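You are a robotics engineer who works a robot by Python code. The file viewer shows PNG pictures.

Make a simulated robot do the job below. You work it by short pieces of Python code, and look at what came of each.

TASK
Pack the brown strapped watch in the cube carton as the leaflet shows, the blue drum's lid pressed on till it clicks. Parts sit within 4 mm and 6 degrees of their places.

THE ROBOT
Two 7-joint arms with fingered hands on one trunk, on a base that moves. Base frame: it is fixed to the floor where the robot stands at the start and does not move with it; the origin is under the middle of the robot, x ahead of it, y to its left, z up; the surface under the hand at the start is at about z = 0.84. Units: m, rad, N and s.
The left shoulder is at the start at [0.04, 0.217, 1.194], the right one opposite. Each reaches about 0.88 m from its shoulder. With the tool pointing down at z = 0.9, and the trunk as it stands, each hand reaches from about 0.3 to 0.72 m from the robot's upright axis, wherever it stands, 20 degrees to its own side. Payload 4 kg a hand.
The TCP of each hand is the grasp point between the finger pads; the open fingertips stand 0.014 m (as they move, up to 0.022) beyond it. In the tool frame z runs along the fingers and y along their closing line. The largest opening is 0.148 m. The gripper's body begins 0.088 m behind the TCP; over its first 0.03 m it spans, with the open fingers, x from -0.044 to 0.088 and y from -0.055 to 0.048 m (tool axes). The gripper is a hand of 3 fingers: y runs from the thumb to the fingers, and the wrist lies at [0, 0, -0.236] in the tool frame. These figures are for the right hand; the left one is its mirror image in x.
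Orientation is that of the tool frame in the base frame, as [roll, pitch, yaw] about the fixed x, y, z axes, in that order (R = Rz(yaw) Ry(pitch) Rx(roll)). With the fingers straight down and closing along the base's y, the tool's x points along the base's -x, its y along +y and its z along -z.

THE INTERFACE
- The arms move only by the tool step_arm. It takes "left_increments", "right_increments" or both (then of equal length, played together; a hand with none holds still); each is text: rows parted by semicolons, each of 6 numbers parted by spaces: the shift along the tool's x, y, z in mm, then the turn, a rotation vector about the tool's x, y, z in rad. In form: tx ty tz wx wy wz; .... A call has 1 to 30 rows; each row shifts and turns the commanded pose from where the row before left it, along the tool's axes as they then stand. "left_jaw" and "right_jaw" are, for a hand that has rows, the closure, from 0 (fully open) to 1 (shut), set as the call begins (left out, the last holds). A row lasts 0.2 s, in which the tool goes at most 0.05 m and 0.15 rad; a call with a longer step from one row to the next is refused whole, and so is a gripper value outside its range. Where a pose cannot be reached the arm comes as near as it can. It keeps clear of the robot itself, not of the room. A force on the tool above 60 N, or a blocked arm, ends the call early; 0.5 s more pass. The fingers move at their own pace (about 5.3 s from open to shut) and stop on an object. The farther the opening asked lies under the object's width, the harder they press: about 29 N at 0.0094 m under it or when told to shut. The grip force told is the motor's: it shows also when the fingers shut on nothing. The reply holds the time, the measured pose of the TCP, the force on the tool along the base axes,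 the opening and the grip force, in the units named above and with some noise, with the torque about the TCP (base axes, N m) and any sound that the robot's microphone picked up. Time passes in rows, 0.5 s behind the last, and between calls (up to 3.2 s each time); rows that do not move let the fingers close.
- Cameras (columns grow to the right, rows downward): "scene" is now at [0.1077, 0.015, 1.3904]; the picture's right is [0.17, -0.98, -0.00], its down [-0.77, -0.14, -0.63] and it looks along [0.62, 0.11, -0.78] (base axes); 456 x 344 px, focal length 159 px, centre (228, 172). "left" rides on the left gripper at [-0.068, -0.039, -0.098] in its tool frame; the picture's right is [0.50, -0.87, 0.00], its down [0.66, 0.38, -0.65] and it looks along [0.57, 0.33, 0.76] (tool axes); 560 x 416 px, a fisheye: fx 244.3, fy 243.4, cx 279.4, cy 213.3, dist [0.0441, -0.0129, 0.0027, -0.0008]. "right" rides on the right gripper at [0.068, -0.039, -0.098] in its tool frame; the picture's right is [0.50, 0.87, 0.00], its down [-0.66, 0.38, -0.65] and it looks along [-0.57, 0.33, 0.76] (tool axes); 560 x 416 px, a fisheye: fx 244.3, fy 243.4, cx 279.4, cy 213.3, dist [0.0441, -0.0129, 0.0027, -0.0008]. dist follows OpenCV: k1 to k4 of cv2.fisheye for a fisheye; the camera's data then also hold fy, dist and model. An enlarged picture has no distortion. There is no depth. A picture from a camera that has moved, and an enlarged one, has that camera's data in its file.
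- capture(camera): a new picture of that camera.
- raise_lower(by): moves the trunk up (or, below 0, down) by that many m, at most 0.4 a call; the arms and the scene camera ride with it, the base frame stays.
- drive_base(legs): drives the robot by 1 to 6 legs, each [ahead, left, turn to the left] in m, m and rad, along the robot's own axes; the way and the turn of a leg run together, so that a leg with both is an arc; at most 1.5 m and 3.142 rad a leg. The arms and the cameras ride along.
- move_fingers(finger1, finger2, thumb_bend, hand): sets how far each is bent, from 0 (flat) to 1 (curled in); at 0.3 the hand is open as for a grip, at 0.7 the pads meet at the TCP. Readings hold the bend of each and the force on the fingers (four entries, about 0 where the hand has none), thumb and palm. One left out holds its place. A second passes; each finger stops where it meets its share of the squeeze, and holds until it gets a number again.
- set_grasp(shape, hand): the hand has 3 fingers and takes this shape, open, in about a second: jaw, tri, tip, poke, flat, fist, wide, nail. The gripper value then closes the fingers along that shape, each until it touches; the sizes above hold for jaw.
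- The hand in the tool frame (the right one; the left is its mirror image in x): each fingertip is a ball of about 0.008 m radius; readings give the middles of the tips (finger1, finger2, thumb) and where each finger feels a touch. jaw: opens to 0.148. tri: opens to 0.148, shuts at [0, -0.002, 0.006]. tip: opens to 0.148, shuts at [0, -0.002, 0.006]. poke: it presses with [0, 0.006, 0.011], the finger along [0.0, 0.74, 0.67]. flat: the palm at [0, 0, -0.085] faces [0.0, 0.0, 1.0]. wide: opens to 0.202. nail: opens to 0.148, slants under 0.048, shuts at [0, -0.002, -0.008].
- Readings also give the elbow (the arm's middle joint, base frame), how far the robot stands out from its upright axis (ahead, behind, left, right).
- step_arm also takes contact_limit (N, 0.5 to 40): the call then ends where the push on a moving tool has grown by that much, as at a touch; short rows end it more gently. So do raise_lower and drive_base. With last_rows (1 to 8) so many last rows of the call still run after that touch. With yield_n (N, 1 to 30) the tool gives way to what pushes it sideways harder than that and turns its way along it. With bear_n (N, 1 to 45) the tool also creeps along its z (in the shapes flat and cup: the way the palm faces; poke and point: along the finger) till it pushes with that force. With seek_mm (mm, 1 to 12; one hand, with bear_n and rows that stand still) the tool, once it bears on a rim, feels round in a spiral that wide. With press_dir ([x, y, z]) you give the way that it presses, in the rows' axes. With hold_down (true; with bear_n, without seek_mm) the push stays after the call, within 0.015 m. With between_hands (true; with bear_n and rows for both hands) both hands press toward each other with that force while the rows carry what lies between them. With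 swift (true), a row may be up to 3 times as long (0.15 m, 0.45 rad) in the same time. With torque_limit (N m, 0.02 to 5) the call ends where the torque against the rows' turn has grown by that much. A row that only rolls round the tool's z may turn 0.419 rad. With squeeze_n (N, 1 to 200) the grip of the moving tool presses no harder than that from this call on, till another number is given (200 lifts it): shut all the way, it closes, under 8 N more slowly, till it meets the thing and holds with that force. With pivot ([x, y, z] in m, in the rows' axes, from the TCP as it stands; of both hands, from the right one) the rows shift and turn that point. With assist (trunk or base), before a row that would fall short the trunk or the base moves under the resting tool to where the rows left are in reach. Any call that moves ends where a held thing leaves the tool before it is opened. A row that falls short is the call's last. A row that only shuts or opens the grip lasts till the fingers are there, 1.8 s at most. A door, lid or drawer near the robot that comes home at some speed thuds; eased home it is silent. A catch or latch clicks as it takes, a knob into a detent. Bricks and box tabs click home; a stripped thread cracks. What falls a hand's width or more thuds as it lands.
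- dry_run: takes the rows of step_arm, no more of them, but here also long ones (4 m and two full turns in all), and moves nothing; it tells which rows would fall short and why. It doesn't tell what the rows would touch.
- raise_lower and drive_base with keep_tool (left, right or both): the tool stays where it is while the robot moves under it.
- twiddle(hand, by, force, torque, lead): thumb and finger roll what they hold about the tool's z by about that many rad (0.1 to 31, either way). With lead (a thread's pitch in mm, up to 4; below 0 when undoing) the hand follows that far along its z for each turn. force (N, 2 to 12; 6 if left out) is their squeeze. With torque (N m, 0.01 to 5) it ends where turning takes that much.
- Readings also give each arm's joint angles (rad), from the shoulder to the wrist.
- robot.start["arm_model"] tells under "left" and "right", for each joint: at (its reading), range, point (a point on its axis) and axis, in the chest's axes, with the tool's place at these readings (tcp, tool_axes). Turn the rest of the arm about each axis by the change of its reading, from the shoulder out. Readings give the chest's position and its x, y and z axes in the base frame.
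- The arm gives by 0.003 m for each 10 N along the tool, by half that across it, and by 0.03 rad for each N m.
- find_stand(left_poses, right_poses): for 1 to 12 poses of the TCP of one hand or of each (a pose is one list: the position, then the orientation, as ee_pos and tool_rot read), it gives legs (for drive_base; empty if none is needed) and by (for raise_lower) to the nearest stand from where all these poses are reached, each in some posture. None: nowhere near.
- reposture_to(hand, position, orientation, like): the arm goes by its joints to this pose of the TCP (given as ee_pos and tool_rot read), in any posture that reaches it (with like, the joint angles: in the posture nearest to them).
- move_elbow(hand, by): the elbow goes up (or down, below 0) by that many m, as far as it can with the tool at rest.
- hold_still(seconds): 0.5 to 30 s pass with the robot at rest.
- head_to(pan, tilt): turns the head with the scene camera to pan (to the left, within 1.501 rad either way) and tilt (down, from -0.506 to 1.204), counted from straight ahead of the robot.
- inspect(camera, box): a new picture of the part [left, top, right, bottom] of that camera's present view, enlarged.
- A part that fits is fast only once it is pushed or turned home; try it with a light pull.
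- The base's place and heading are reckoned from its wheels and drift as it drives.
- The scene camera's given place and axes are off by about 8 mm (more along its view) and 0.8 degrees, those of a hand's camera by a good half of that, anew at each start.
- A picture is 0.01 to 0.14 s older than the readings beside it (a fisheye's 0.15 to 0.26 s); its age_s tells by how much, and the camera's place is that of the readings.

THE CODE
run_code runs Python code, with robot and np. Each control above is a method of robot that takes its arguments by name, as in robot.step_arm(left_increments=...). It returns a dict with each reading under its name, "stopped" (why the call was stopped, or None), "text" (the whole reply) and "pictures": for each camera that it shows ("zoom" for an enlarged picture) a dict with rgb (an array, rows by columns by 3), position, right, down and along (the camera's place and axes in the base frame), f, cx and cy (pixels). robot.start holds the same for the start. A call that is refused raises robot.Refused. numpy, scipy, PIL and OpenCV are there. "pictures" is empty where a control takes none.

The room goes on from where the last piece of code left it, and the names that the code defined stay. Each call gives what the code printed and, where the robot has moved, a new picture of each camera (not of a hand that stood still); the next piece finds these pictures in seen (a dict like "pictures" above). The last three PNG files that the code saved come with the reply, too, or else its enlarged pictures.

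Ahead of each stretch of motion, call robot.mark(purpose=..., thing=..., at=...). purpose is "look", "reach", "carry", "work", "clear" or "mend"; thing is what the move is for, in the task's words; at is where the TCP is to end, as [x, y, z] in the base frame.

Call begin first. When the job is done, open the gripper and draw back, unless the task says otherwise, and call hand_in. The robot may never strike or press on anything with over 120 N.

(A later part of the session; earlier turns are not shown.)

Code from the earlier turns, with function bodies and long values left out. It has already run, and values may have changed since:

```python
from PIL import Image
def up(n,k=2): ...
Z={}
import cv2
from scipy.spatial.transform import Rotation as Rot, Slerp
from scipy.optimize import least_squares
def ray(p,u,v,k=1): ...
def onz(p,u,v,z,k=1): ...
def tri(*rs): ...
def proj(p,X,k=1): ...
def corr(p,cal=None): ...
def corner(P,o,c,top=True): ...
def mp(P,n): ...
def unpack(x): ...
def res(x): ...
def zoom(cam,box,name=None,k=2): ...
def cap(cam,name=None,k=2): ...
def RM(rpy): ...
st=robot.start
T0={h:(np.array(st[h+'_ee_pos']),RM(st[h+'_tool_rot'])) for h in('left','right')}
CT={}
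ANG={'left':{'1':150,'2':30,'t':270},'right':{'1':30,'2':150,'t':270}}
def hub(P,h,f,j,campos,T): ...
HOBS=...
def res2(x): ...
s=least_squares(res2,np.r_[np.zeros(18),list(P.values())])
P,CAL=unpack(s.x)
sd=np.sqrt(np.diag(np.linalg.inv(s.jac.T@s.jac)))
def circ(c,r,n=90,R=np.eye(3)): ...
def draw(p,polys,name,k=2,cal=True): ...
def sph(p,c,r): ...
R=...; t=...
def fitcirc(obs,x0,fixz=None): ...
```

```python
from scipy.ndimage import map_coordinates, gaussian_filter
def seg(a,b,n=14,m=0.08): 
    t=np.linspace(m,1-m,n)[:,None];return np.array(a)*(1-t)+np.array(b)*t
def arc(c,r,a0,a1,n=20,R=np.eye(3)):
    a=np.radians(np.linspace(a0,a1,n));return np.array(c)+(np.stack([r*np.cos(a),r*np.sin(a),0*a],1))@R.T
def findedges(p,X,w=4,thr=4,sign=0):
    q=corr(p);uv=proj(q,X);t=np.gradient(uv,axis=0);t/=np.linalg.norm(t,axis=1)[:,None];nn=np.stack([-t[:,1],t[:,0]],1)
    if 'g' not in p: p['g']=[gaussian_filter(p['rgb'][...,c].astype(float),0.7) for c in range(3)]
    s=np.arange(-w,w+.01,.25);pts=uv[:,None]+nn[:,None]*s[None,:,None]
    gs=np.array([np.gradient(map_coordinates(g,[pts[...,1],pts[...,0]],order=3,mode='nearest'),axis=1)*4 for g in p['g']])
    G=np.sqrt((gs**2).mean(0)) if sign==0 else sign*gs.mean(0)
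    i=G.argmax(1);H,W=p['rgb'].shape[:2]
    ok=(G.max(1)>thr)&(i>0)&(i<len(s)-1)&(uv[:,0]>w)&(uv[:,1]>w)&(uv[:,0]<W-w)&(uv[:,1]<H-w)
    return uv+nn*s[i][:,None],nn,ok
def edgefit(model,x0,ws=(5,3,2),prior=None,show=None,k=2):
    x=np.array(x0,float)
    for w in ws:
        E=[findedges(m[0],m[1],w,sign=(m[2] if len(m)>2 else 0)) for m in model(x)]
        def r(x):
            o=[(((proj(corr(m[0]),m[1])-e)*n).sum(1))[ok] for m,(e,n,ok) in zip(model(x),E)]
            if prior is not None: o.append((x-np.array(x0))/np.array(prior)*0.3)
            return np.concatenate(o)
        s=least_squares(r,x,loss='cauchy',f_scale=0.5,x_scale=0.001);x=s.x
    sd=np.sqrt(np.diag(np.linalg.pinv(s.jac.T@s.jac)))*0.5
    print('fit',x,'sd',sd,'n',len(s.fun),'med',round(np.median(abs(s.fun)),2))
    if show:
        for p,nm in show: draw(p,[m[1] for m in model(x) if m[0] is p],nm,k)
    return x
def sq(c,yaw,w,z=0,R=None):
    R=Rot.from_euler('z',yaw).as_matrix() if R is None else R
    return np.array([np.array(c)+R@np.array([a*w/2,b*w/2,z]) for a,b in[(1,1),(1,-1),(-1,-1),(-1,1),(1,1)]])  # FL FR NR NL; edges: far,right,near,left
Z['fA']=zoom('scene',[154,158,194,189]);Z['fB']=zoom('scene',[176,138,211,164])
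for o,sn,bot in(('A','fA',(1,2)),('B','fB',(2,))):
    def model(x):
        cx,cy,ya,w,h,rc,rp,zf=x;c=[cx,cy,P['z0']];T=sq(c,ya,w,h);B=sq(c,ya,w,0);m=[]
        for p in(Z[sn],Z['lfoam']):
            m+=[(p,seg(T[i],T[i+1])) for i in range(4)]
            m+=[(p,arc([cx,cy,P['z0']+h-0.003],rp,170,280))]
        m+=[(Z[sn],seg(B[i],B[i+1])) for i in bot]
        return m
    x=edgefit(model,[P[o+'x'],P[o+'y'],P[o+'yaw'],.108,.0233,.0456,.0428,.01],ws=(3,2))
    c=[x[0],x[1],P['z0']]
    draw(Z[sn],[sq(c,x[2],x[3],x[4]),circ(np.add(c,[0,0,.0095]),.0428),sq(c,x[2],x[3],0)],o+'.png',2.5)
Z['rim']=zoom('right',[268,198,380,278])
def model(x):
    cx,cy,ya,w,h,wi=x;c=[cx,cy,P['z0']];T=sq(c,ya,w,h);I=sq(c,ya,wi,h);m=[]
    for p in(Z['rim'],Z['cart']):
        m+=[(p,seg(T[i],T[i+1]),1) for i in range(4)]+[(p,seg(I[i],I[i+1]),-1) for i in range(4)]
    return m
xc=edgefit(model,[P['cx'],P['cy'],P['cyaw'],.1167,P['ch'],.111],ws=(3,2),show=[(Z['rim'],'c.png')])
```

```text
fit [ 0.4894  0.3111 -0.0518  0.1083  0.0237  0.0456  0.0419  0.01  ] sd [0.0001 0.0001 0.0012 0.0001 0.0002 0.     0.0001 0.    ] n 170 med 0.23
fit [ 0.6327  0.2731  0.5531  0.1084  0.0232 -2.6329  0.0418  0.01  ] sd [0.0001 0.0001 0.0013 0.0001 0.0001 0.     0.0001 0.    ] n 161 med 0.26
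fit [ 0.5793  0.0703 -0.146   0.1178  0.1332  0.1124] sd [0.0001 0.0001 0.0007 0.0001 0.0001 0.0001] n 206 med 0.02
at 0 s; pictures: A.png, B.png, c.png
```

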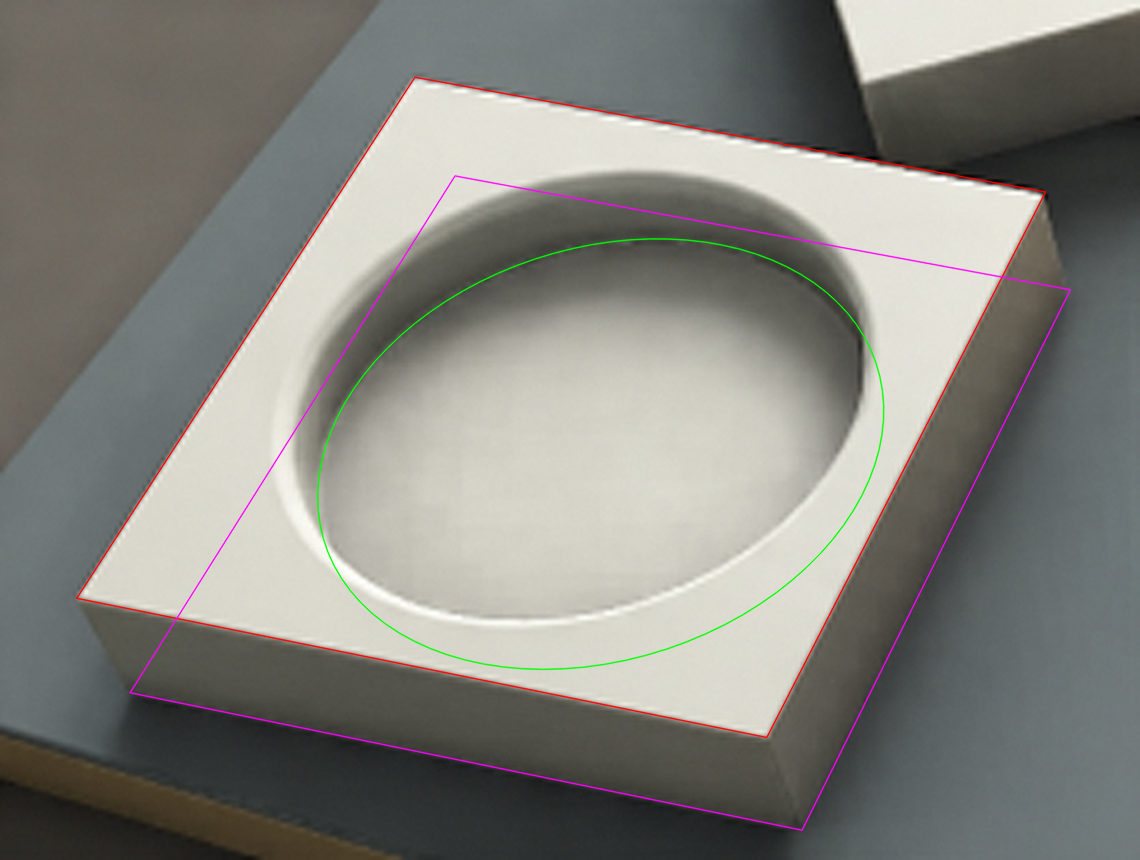

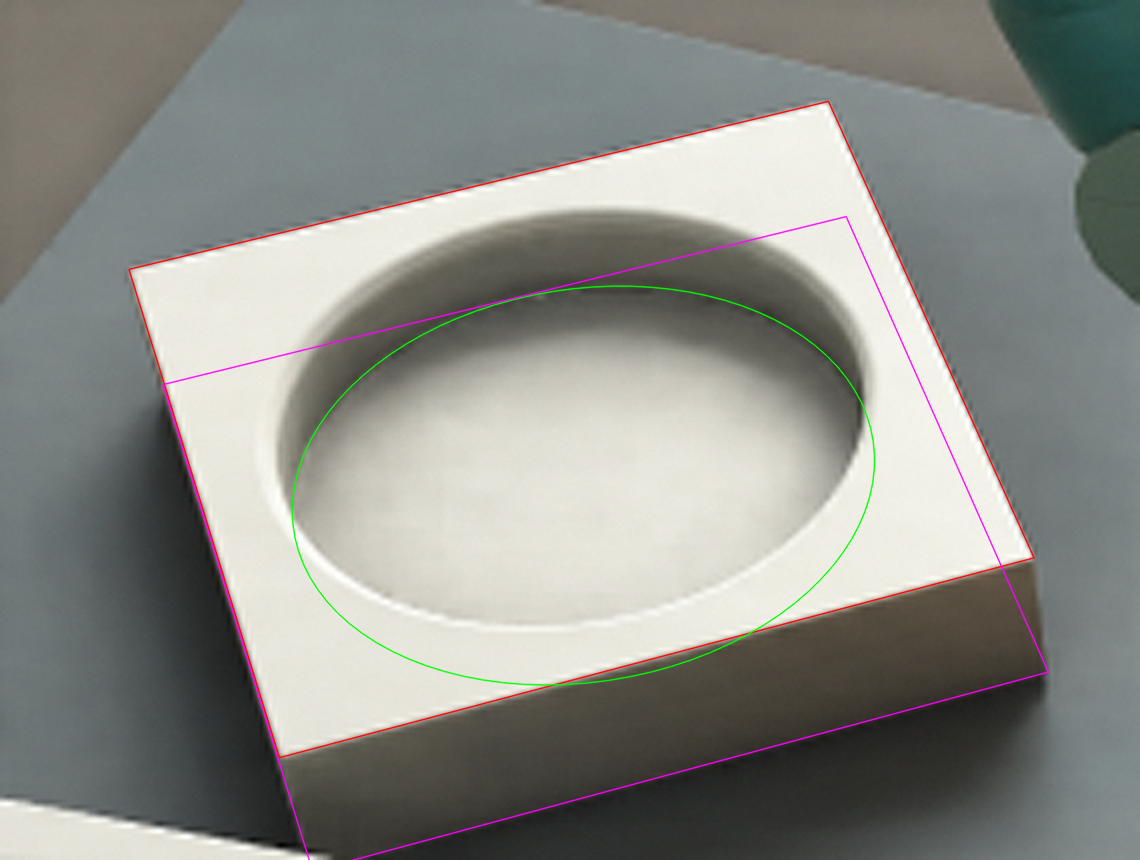

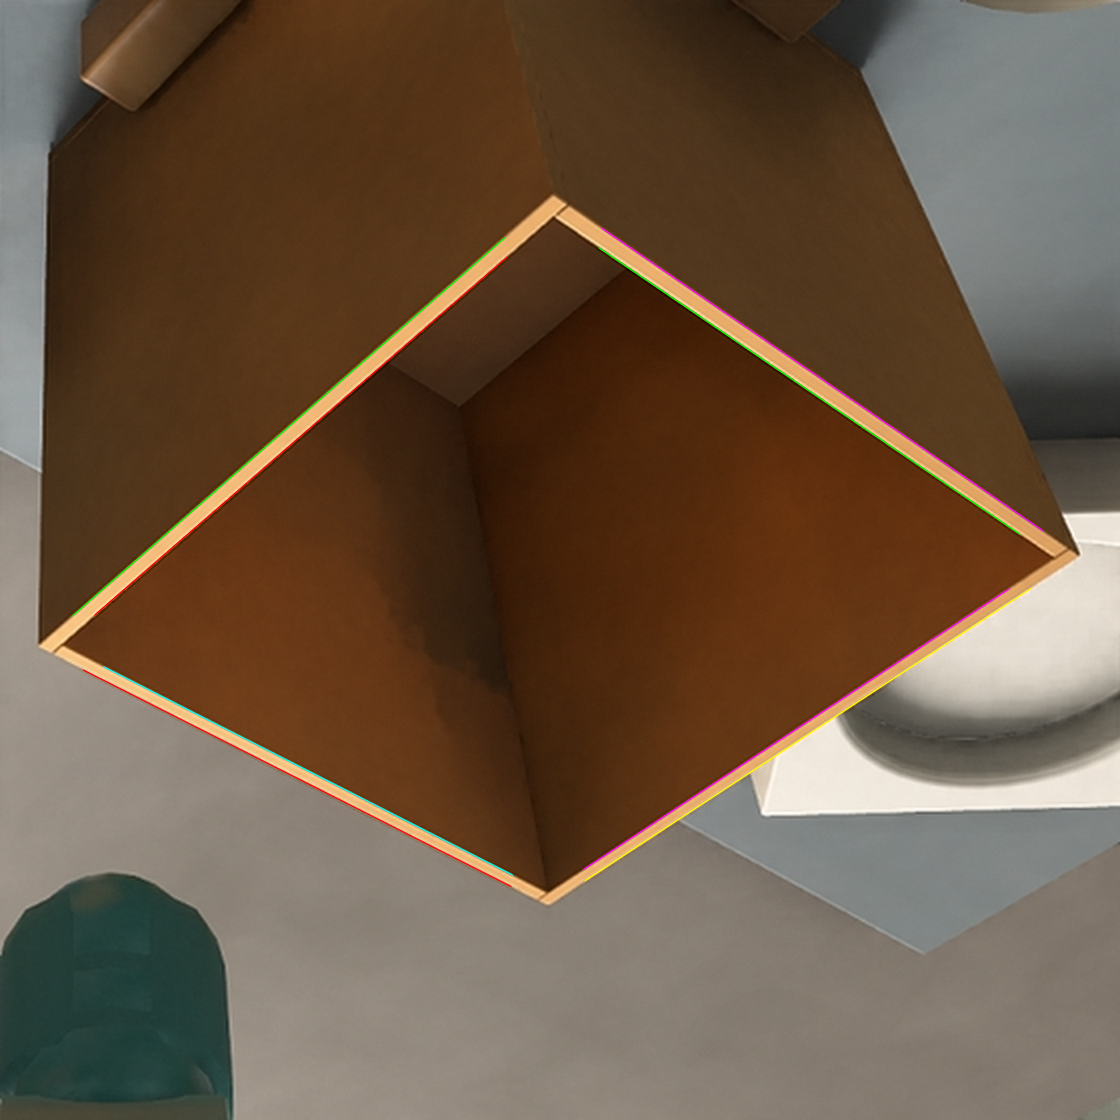

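```python
def Rz(a): return Rot.from_euler('z',a).as_matrix()
RD=np.diag([-1.,1,-1])
def down(psi): return Rz(np.radians(psi))@RD
LOG=[];CTS={'left':[CT['left']],'right':[CT['right']]}
def orth(R):
    U,_,V=np.linalg.svd(R);return U@V
def toolof(p,h=None):
    h=h or p['cam'];ct=np.mean([c[0] for c in CTS[h]],0);cR=orth(np.mean([c[1] for c in CTS[h]],0))
    R=orth(np.stack([p['right'],p['down'],p['along']],1))@cR.T
    return p['position']-R@ct,R
def pose(h): return toolof(cap(h))
def psi_of(R):
    M=R@RD;return np.degrees(np.arctan2(M[1,0]-M[0,1],M[0,0]+M[1,1]))
def rows_of(poses):
    o=[]
    for (p0,R0),(p1,R1) in zip(poses,poses[1:]):
        o.append(np.r_[1000*R0.T@(p1-p0),Rot.from_matrix(R0.T@R1).as_rotvec()])
    return o
def txt(rows): return '; '.join(' '.join('%.5f'%v for v in r) for r in rows)
def path(wps,n=None,blend=0.03,vmax=0.04,wmax=0.13):
    # polyline of poses, corners rounded, eased in time
    L=[0]
    for (p0,R0),(p1,R1) in zip(wps,wps[1:]):
        L.append(L[-1]+max(np.linalg.norm(np.subtract(p1,p0)),Rot.from_matrix(R0.T@R1).magnitude()*vmax/wmax,1e-5))
    L=np.array(L);Pp=np.array([w[0] for w in wps],float);sl=Slerp(L,Rot.from_matrix([w[1] for w in wps]))
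    if n is None: n=max(2,int(np.ceil(L[-1]/vmax*1.25+1)))
    t=(np.arange(n)+.5)/n;v=np.minimum(1,np.minimum(t,1-t)/0.2);s=np.r_[0,np.cumsum(v)];s*=L[-1]/s[-1]
    out=[]
    for si in s:
        b=max(0,min(blend,si,L[-1]-si));ss=np.clip(si+np.linspace(-b,b,11),0,L[-1])
        out.append((np.array([np.interp(ss,L,Pp[:,i]).mean() for i in range(3)]),sl(ss).mean().as_matrix()))
    return out
def show(r,hs):
    global last
    last=r;LOG.append({k:v for k,v in r.items() if k!='pictures'})
    print('t',r['clock'],'stopped:',r['stopped'],[l for l in r['text'].split('\n') if not l.startswith(('left_','right_','chest','clock','trunk','robot x','stands','head'))])
    for h in hs:
        print(h,r[h+'_ee_pos'],'psi %.1f'%psi_of(RM(r[h+'_tool_rot'])),'F',r[h+'_contact_force'],'M',r[h+'_moment'],'w',r[h+'_width'],'g',r[h+'_grip_force'],'bend',r[h+'_bend'],'ff',r[h+'_finger forces'])
        print('  tips',r[h+'_fingertips'],'q',r[h+'_joint angles'],{k:v for k,v in r.items() if k.startswith(h) and k not in robot.start})
    for h in('left','right'):
        p=r['pictures'].get(h)
        if p is not None:
            t,R=np.array(r[h+'_ee_pos']),RM(r[h+'_tool_rot'])
            CTS[h].append((R.T@(p['position']-t),R.T@np.stack([p['right'],p['down'],p['along']],1)))
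    return r
def go(h,wps,n=None,jaw=None,still=0,dry=False,blend=0.03,vmax=0.04,start=None,**kw):
    rows=rows_of(path([start or pose(h)]+[(np.array(p,float),R) for p,R in wps],n,blend,vmax))+[np.zeros(6)]*still
    a={h+'_increments':txt(rows)}
    if dry:
        print(len(rows),robot.dry_run(**a)['text']);return
    if jaw is not None: a[h+'_jaw']=float(jaw)
    return show(robot.step_arm(**a,**kw),[h])
def rel(h,rows,jaw=None,**kw):
    a={h+'_increments':txt([np.r_[r,np.zeros(6-len(r))] for r in rows])}
    if jaw is not None: a[h+'_jaw']=float(jaw)
    return show(robot.step_arm(**a,**kw),[h])
def J(w): return 1-w/0.148
C=np.array([0.579,0.0701]);cyaw=np.degrees(-0.1457);z0=P['z0'];zr=z0+0.1335
A=np.array([0.4894,0.3111]);Ayaw=np.degrees(-0.051)
psiA=30+Ayaw;psiC=30+cyaw
go('left',[([*A,0.99],down(psiA)),([*A,0.89],down(psiA))],dry=True)
go('left',[([*A,1.05],down(psiA)),([*C,1.05],down(psiC)),([*C,.89],down(psiC))],dry=True)
```

```text
13 every row is in reach
left fingertips at the last pose, as now bent (base frame): [[0.533, 0.379, 0.885], [0.406, 0.314, 0.884], [0.525, 0.237, 0.884]]
22 every row is in reach
left fingertips at the last pose, as now bent (base frame): [[0.628, 0.133, 0.885], [0.496, 0.081, 0.884], [0.608, -0.007, 0.884]]
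at 0 s; pictures: scene
```

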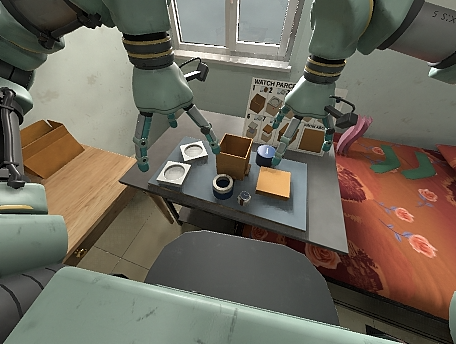

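```python
robot.mark(purpose='reach',thing='bottom foam insert',at=[*A,0.891])
r=go('left',[([*A,0.99],down(psiA)),([*A,0.92],down(psiA))],n=17,jaw=J(0.042),blend=0.05)
print(pose('left'))
```

```text
t 4.6 stopped: None ["left joints allow a turn about the tool's z of: [2.269, -4.189]"]
left [0.487, 0.3101, 0.9213] psi 27.1 F [0.3, 0.1, 0.2] M [0.0, 0.03, 0.01] w 0.0413 g 0.0 bend [0.59, 0.59, 0.59] ff [0.0, 0.1, 0.0, 0.0, 0.0, 0.1]
  tips [[-0.0248, 0.0145, 0.0059], [0.0251, 0.0146, 0.0056], [0.0003, -0.0288, 0.006]] q [1.482, 0.951, -1.555, 1.796, -2.227, 1.848, -0.836] {"left joints allow a turn about the tool's z of": [2.269, -4.189]}
(array([0.4881, 0.3121, 0.9204]), array([[-0.8896, -0.4568,  0.002 ],
       [-0.4567,  0.8896,  0.0035],
       [-0.0034,  0.0022, -1.    ]]))
at 5 s; pictures: scene, left
```

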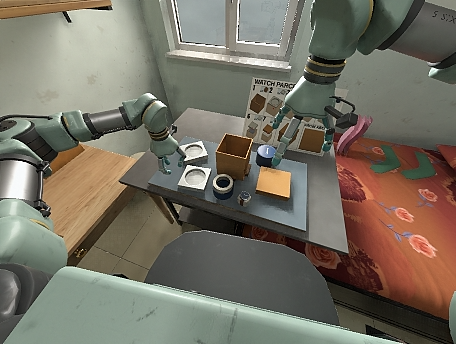

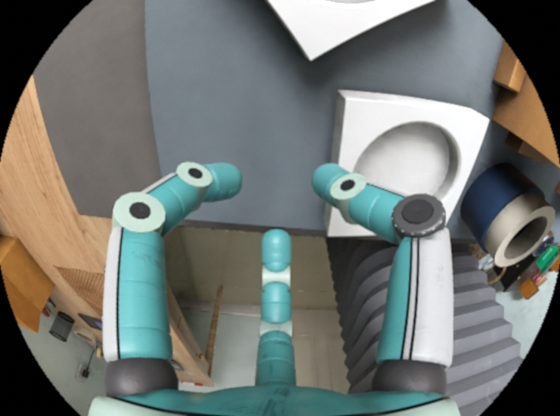

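```python
Z['s1']=zoom('scene',[140,118,240,198],'a.png',2.5)
Z['l1']=cap('left','b.png',2)
draw(Z['l1'],[sq([P['Bx'],P['By'],z0],P['Byaw'],.108,.0233),circ([.4485,.093,.9192],.0376)],'b.png',2)
Z['l1z']=zoom('left',[320,80,500,250],'c.png',2)
print(last['chest position'],last['robot x, y, heading'],Z['s1']['position'])
```

```text
[0.0054, 0.0002, 1.1931] [-0.0014, 0.0032, 0.002] [0.1079 0.0157 1.3904]
at 5 s; pictures: a.png, b.png, c.png
```

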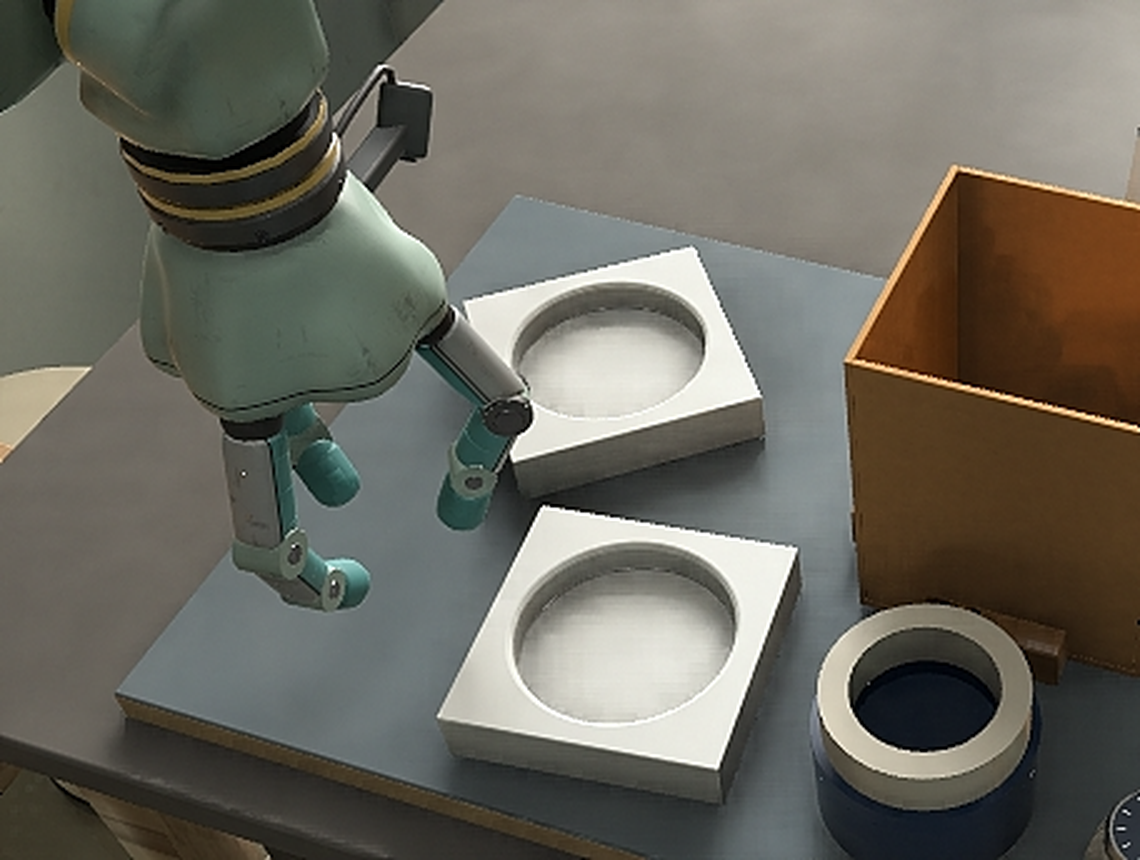

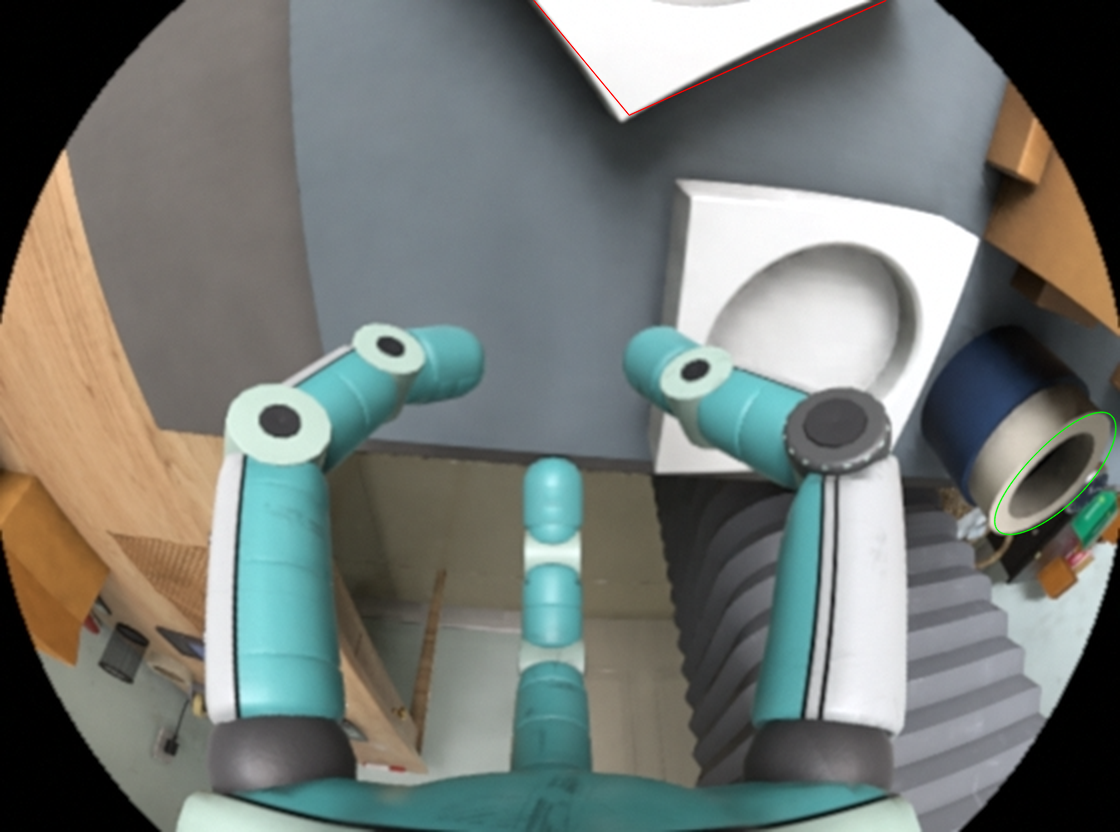

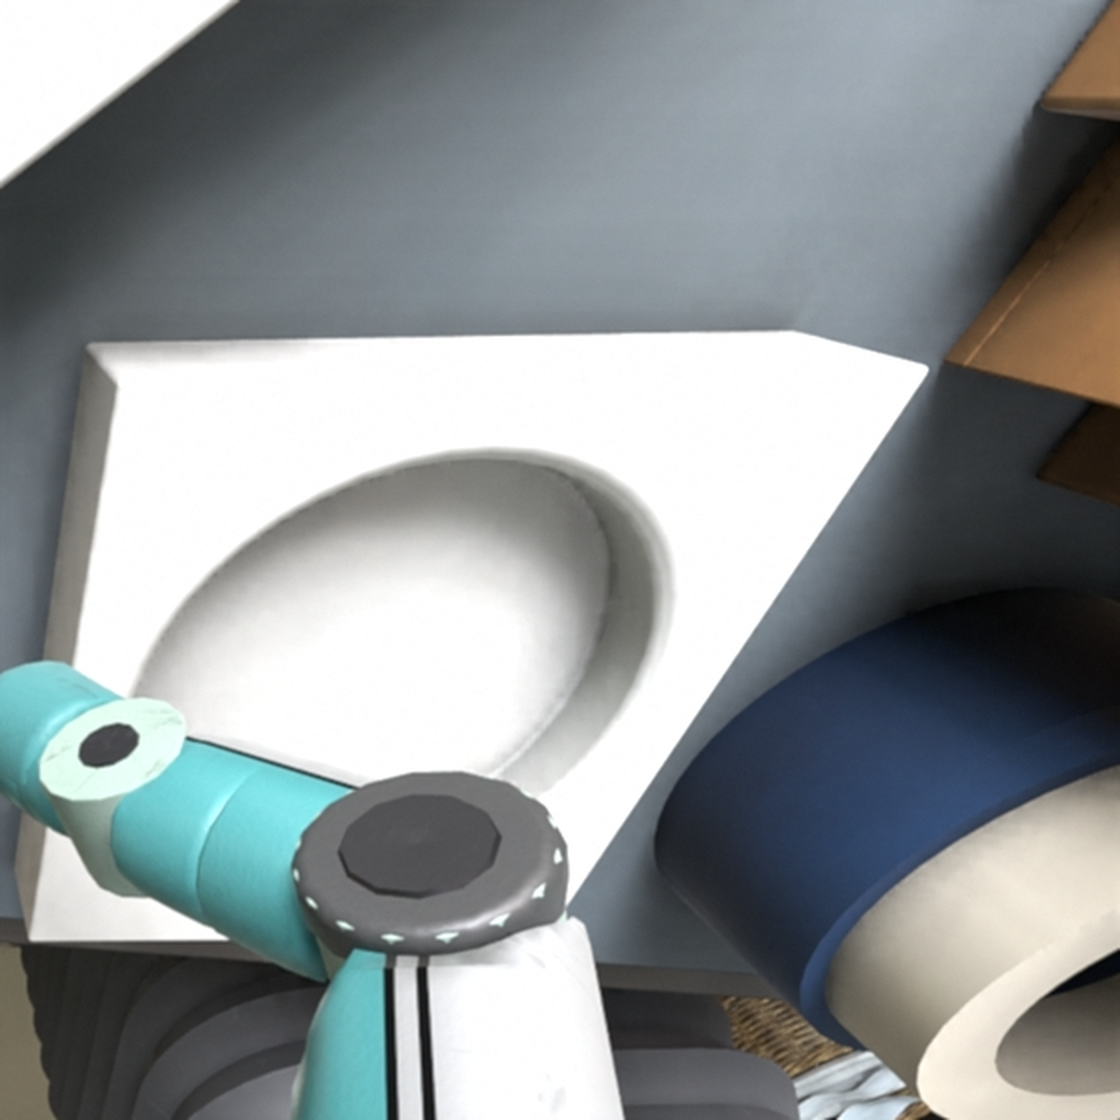

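```python
q=corr(Z['s1'])
c4=np.array([onz(q,u,v,z0+.0235,2.5) for u,v in[(542,505),(798,548),(720,770),(437,717)]]);print(c4,c4.mean(0))
ql=corr(Z['l1z'])
print(tri(ray(q,798,548,2.5),ray(ql,929,369,2)),tri(ray(q,542,505,2.5),ray(ql,118,385,2)),tri(ray(q,437,717,2.5),ray(ql,28,941,2)),tri(ray(q,513,460,2.5),ray(corr(Z['l1']),622,121,2)))
def hubpos(p,h,f,uv,k,t):
    tp,R=toolof(p) if p['cam']==h else pose(h)
    o,d=ray(corr(p),*uv,k);o=R.T@(o-tp);d=R.T@d
    a=np.radians(ANG[h][f]);e=np.array([np.cos(a),np.sin(a),0]);n=np.array([-np.sin(a),np.cos(a),0])
    X=o+d*(np.sign(n@o)*t-n@o)/(n@d);return np.array([X@e,X[2]])
print('D',hubpos(Z['l1'],'left','1',(390,346),2,.0083),hubpos(Z['l1'],'left','t',(695,370),2,.0083))
print('M',hubpos(Z['l1'],'left','1',(280,421),2,.0089),hubpos(Z['l1'],'left','t',(835,423),2,.0096))
print('base',hubpos(Z['l1'],'left','1',(281,750),2,0),hubpos(Z['l1'],'left','t',(822,755),2,0))
print('M back',hubpos(Z['l1'],'left','1',(226,425),2,.0089),'prox back',hubpos(Z['l1'],'left','1',(216,490),2,.004),'in',hubpos(Z['l1'],'left','1',(330,490),2,.000))
```

```text
[[0.5375 0.2708 0.8818]
 [0.5339 0.1624 0.8818]
 [0.4259 0.1647 0.8818]
 [0.4297 0.2736 0.8818]] [0.4818 0.2179 0.8818]
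(array([0.5335, 0.1634, 0.8805]), [np.float64(1.4), np.float64(1.4)]) (array([0.5364, 0.2717, 0.8822]), [np.float64(1.4), np.float64(1.4)]) (array([0.4298, 0.2749, 0.8813]), [np.float64(1.0), np.float64(1.0)]) (array([0.5575, 0.2913, 0.8833]), [np.float64(1.2), np.float64(1.2)])
D [ 0.0446 -0.0097] [ 0.0381 -0.0135]
M [ 0.0551 -0.0416] [ 0.0562 -0.0426]
base [ 0.0383 -0.0862] [ 0.0388 -0.0862]
M back [ 0.0622 -0.0469] prox back [ 0.0594 -0.0552] in [ 0.0435 -0.0437]
at 5 s; pictures: none, as the robot has not moved
```

```python
A=np.array([0.4815,0.2188])
robot.mark(purpose='reach',thing='bottom foam insert',at=[*A,0.892])
r=go('left',[([*A,0.918],down(28.3)),([*A,0.892],down(28.3))],n=8,blend=0.015)
print(pose('left'))
Z['s2']=zoom('scene',[160,140,230,195],'a.png',2.5)
Z['l2']=cap('left')
draw(Z['l2'],[sq([*A,z0],np.radians(-1.65),.108,.0233),circ([.4485,.093,.9192],.0376)],'b.png',2)
```

```text
t 6.5 stopped: None ["left joints allow a turn about the tool's z of: [2.618, -4.014]"]
left [0.4802, 0.2162, 0.8928] psi 28.0 F [-0.5, 0.7, 0.6] M [-0.02, -0.03, -0.01] w 0.0414 g 0.0 bend [0.59, 0.59, 0.59] ff [0.0, 0.1, 0.0, 0.0, 0.0, 0.0]
  tips [[-0.0248, 0.0145, 0.0059], [0.0251, 0.0146, 0.0056], [0.0003, -0.0288, 0.006]] q [1.408, 0.768, -1.541, 1.855, -2.29, 1.838, -0.572] {"left joints allow a turn about the tool's z of": [2.618, -4.014]}
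(array([0.4815, 0.2188, 0.8938]), array([[-0.883 , -0.4695,  0.0023],
       [-0.4695,  0.8829, -0.0081],
       [ 0.0017, -0.0082, -1.    ]]))
at 6 s; pictures: scene, left, a.png, b.png
```

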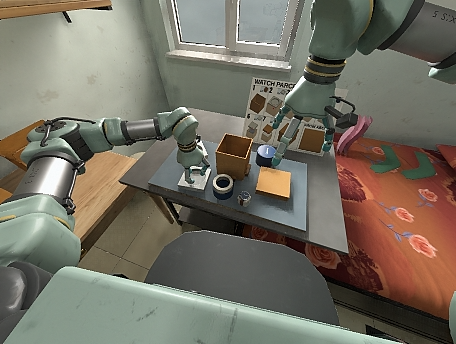

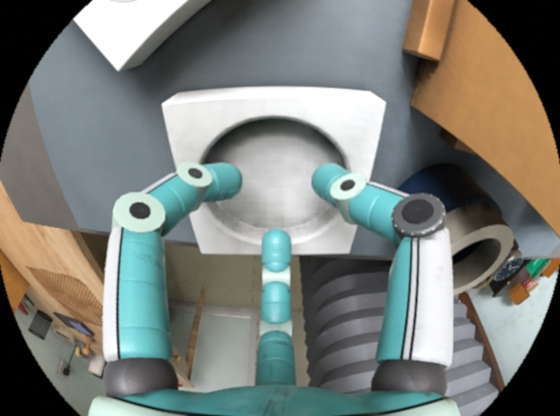

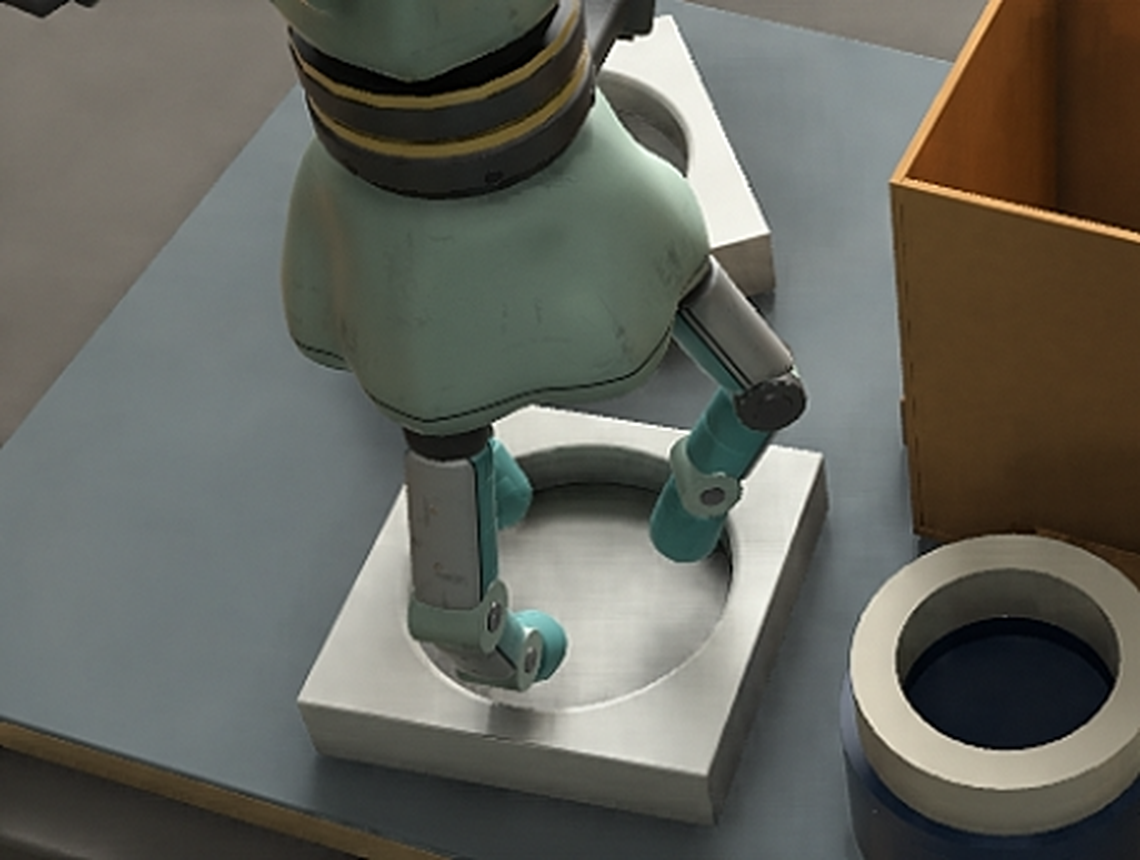

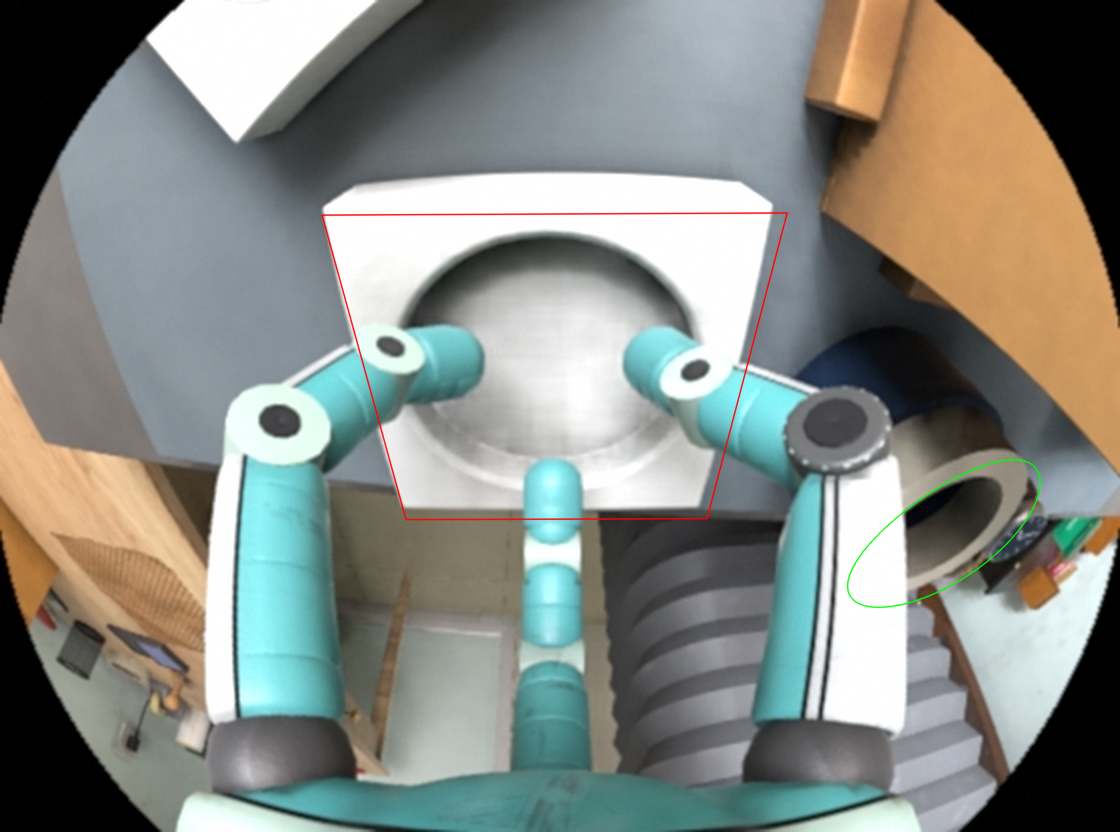

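```python
for c in CTS['left']: print(c[0],Rot.from_matrix(orth(c[1])@orth(CTS['left'][0][1]).T).as_rotvec())
print(last['pictures']['left']['position'],Z['l2']['position'],cap('left')['position'])
Z['l2z']=zoom('left',[150,70,400,270],'a.png',2)
def pnp(p,X,uv,k):
    q=corr(p);X=np.array(X);c=X.mean(0)
    s=least_squares(lambda x:(proj(q,Rot.from_rotvec(x[3:]).apply(X-c)+c+x[:3],k)-np.array(uv)).ravel(),np.zeros(6))
    return s.x,np.round(s.fun,1)
T=sq([*A,z0],np.radians(-1.65),.108,.0233);B=sq([*A,z0],np.radians(-1.65),.108,0)
print(pnp(Z['l2'],[*T[:4],B[0],B[1]],[(323,210),(773,206),(701,508),(402,508),(356,185),(741,182)],2))
print(pnp(Z['s2'],[T[1],T[2],T[3],B[1],B[2],B[3]],[(822,452),(707,776),(298,701),(830,505),(717,825),(318,753)],2.5))
t,R=pose('left');P2=dict(P,rD=.0446,zD=-.0097,rM=.0551,zM=-.0416);P3=dict(P,rD=.0381,zD=-.0135,rM=.0562,zM=-.0426);q=corr(Z['s2'])
print([proj(q,hub(PP,'left',f,j,q['position'],(t,R)),2.5) for PP,f in((P2,'2'),(P3,'t')) for j in 'DM'],'obs (528,662),(494,617),(713,495),(783,404)',Z['s2']['f']*2.5/0.65/1000)
```

```text
[-0.0661 -0.0395 -0.0974] [0. 0. 0.]
Traceback (most recent call last):
  File "code17", line 3, in <module>
    print(last['pictures']['left']['position'],Z['l2']['position'],cap('left')['position'])
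          ~~~~~~~~~~~~~~~~^^^^^^^^
KeyError: 'left'
at 6 s; pictures: none, as the robot has not moved
```

```python
print(last['pictures'].keys(),seen['left']['position'],Z['l2']['position'],cap('left')['position'],last['left_tool_rot'])
Z['l2z']=zoom('left',[150,70,400,270],'a.png',2)
def pnp(p,X,uv,k):
    q=corr(p);X=np.array(X);c=X.mean(0)
    s=least_squares(lambda x:(proj(q,Rot.from_rotvec(x[3:]).apply(X-c)+c+x[:3],k)-np.array(uv)).ravel(),np.zeros(6))
    return s.x,np.round(s.fun,1)
T=sq([*A,z0],np.radians(-1.65),.108,.0233);B=sq([*A,z0],np.radians(-1.65),.108,0)
print(pnp(Z['l2'],[*T[:4],B[0],B[1]],[(323,210),(773,206),(701,508),(402,508),(356,185),(741,182)],2))
print(pnp(Z['s2'],[T[1],T[2],T[3],B[1],B[2],B[3]],[(822,452),(707,776),(298,701),(830,505),(717,825),(318,753)],2.5))
t,R=pose('left');P2=dict(P,rD=.0446,zD=-.0097,rM=.0551,zM=-.0416);P3=dict(P,rD=.0381,zD=-.0135,rM=.0562,zM=-.0426);q=corr(Z['s2'])
print([proj(q,hub(PP,'left',f,j,q['position'],(t,R)),2.5) for PP,f in((P2,'2'),(P3,'t')) for j in 'DM'],'obs (528,662),(494,617),(713,495),(783,404)',Z['s2']['f']*2.5/0.65/1000)
print(proj(q,sq([*C,zr],np.radians(cyaw),.1178)[3],2.5),'obs 889,182')
```

```text
dict_keys([]) [0.5582 0.2158 0.9914] [0.5582 0.2158 0.9914] [0.5582 0.2158 0.9914] [-3.136, -0.002, -2.653]
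(array([ 0.0005,  0.0018, -0.0046, -0.0016, -0.0025,  0.0002]), array([-0.7, -1.4,  0.1, -1.1, -1.4, -0.3,  1.5,  0.1, -0.2,  1.5,  0.8,  1.4]))
(array([-0.0001, -0.0012,  0.0005,  0.001 , -0.0046,  0.0011]), array([ 1. , -0.3, -0.1, -0.5, -0.5,  0.5, -1. ,  0.2, -0. ,  0.5,  0.7, -0.5]))
[array([[524.3254, 662.4433]]), array([[487.0615, 618.4678]]), array([[704.2297, 498.5871]]), array([[762.5988, 410.8095]])] obs (528,662),(494,617),(713,495),(783,404) 3.824230769230769
[[887.4817 181.721 ]] obs 889,182
at 6 s; pictures: a.png
```

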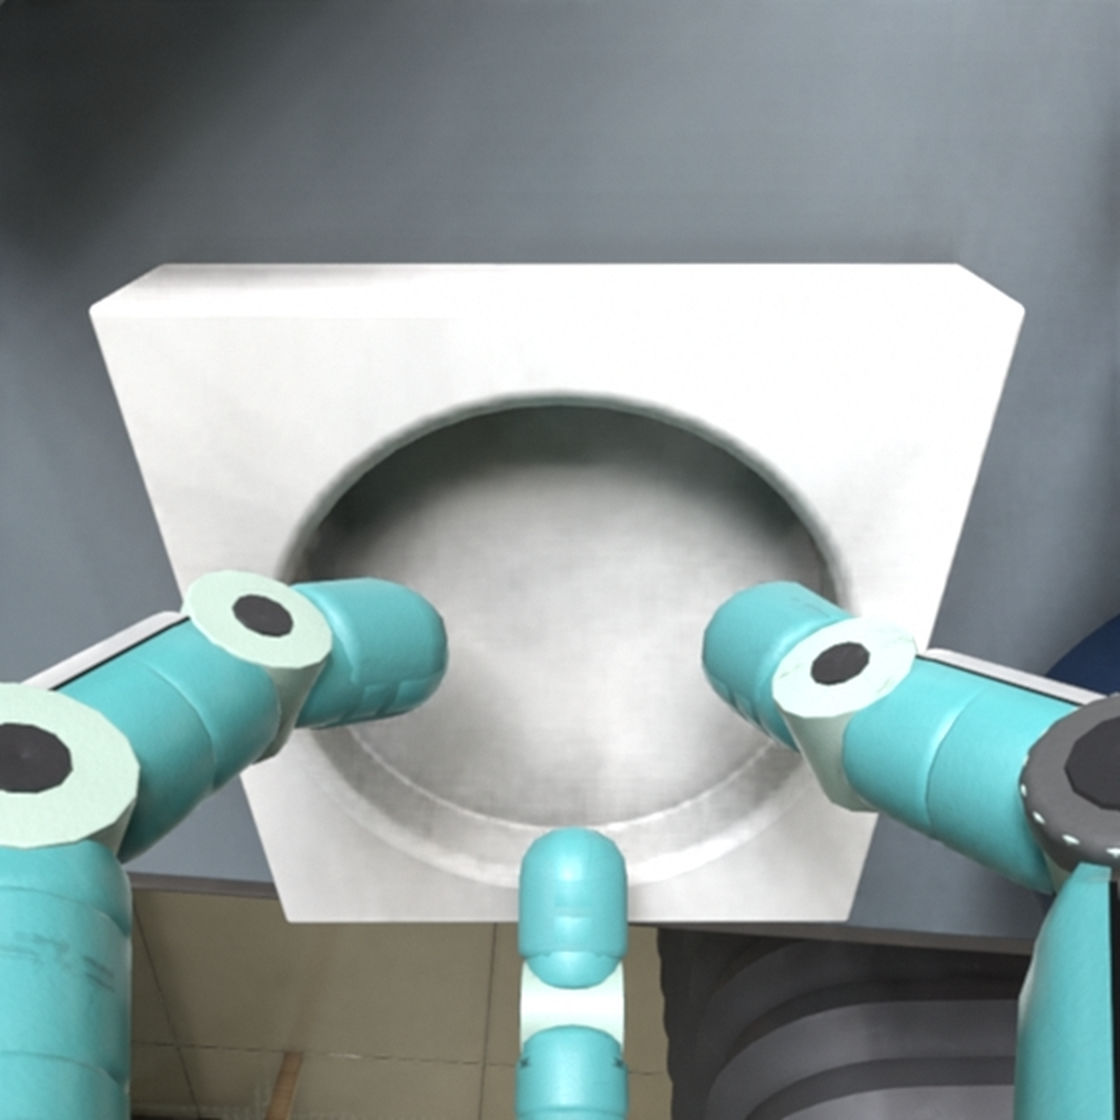

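```python
t,R=toolof(Z['l2z'])
draw(Z['l2z'],[sph(Z['l2z'],t+R@np.array(x),0.008) for x in last['left_fingertips']],'a.png',2)
for h,f in(('left','b.png'),('right','c.png')):
    p=dict(st['pictures'][h],cam=h);t,R=T0[h]
    draw(p,[sph(p,t+R@np.array(x),0.008) for x in st[h+'_fingertips']],f,3)
    Image.open(f).crop((200,280,1500,1000)).save(f)
```

```text
at 6 s; pictures: a.png, b.png, c.png
```

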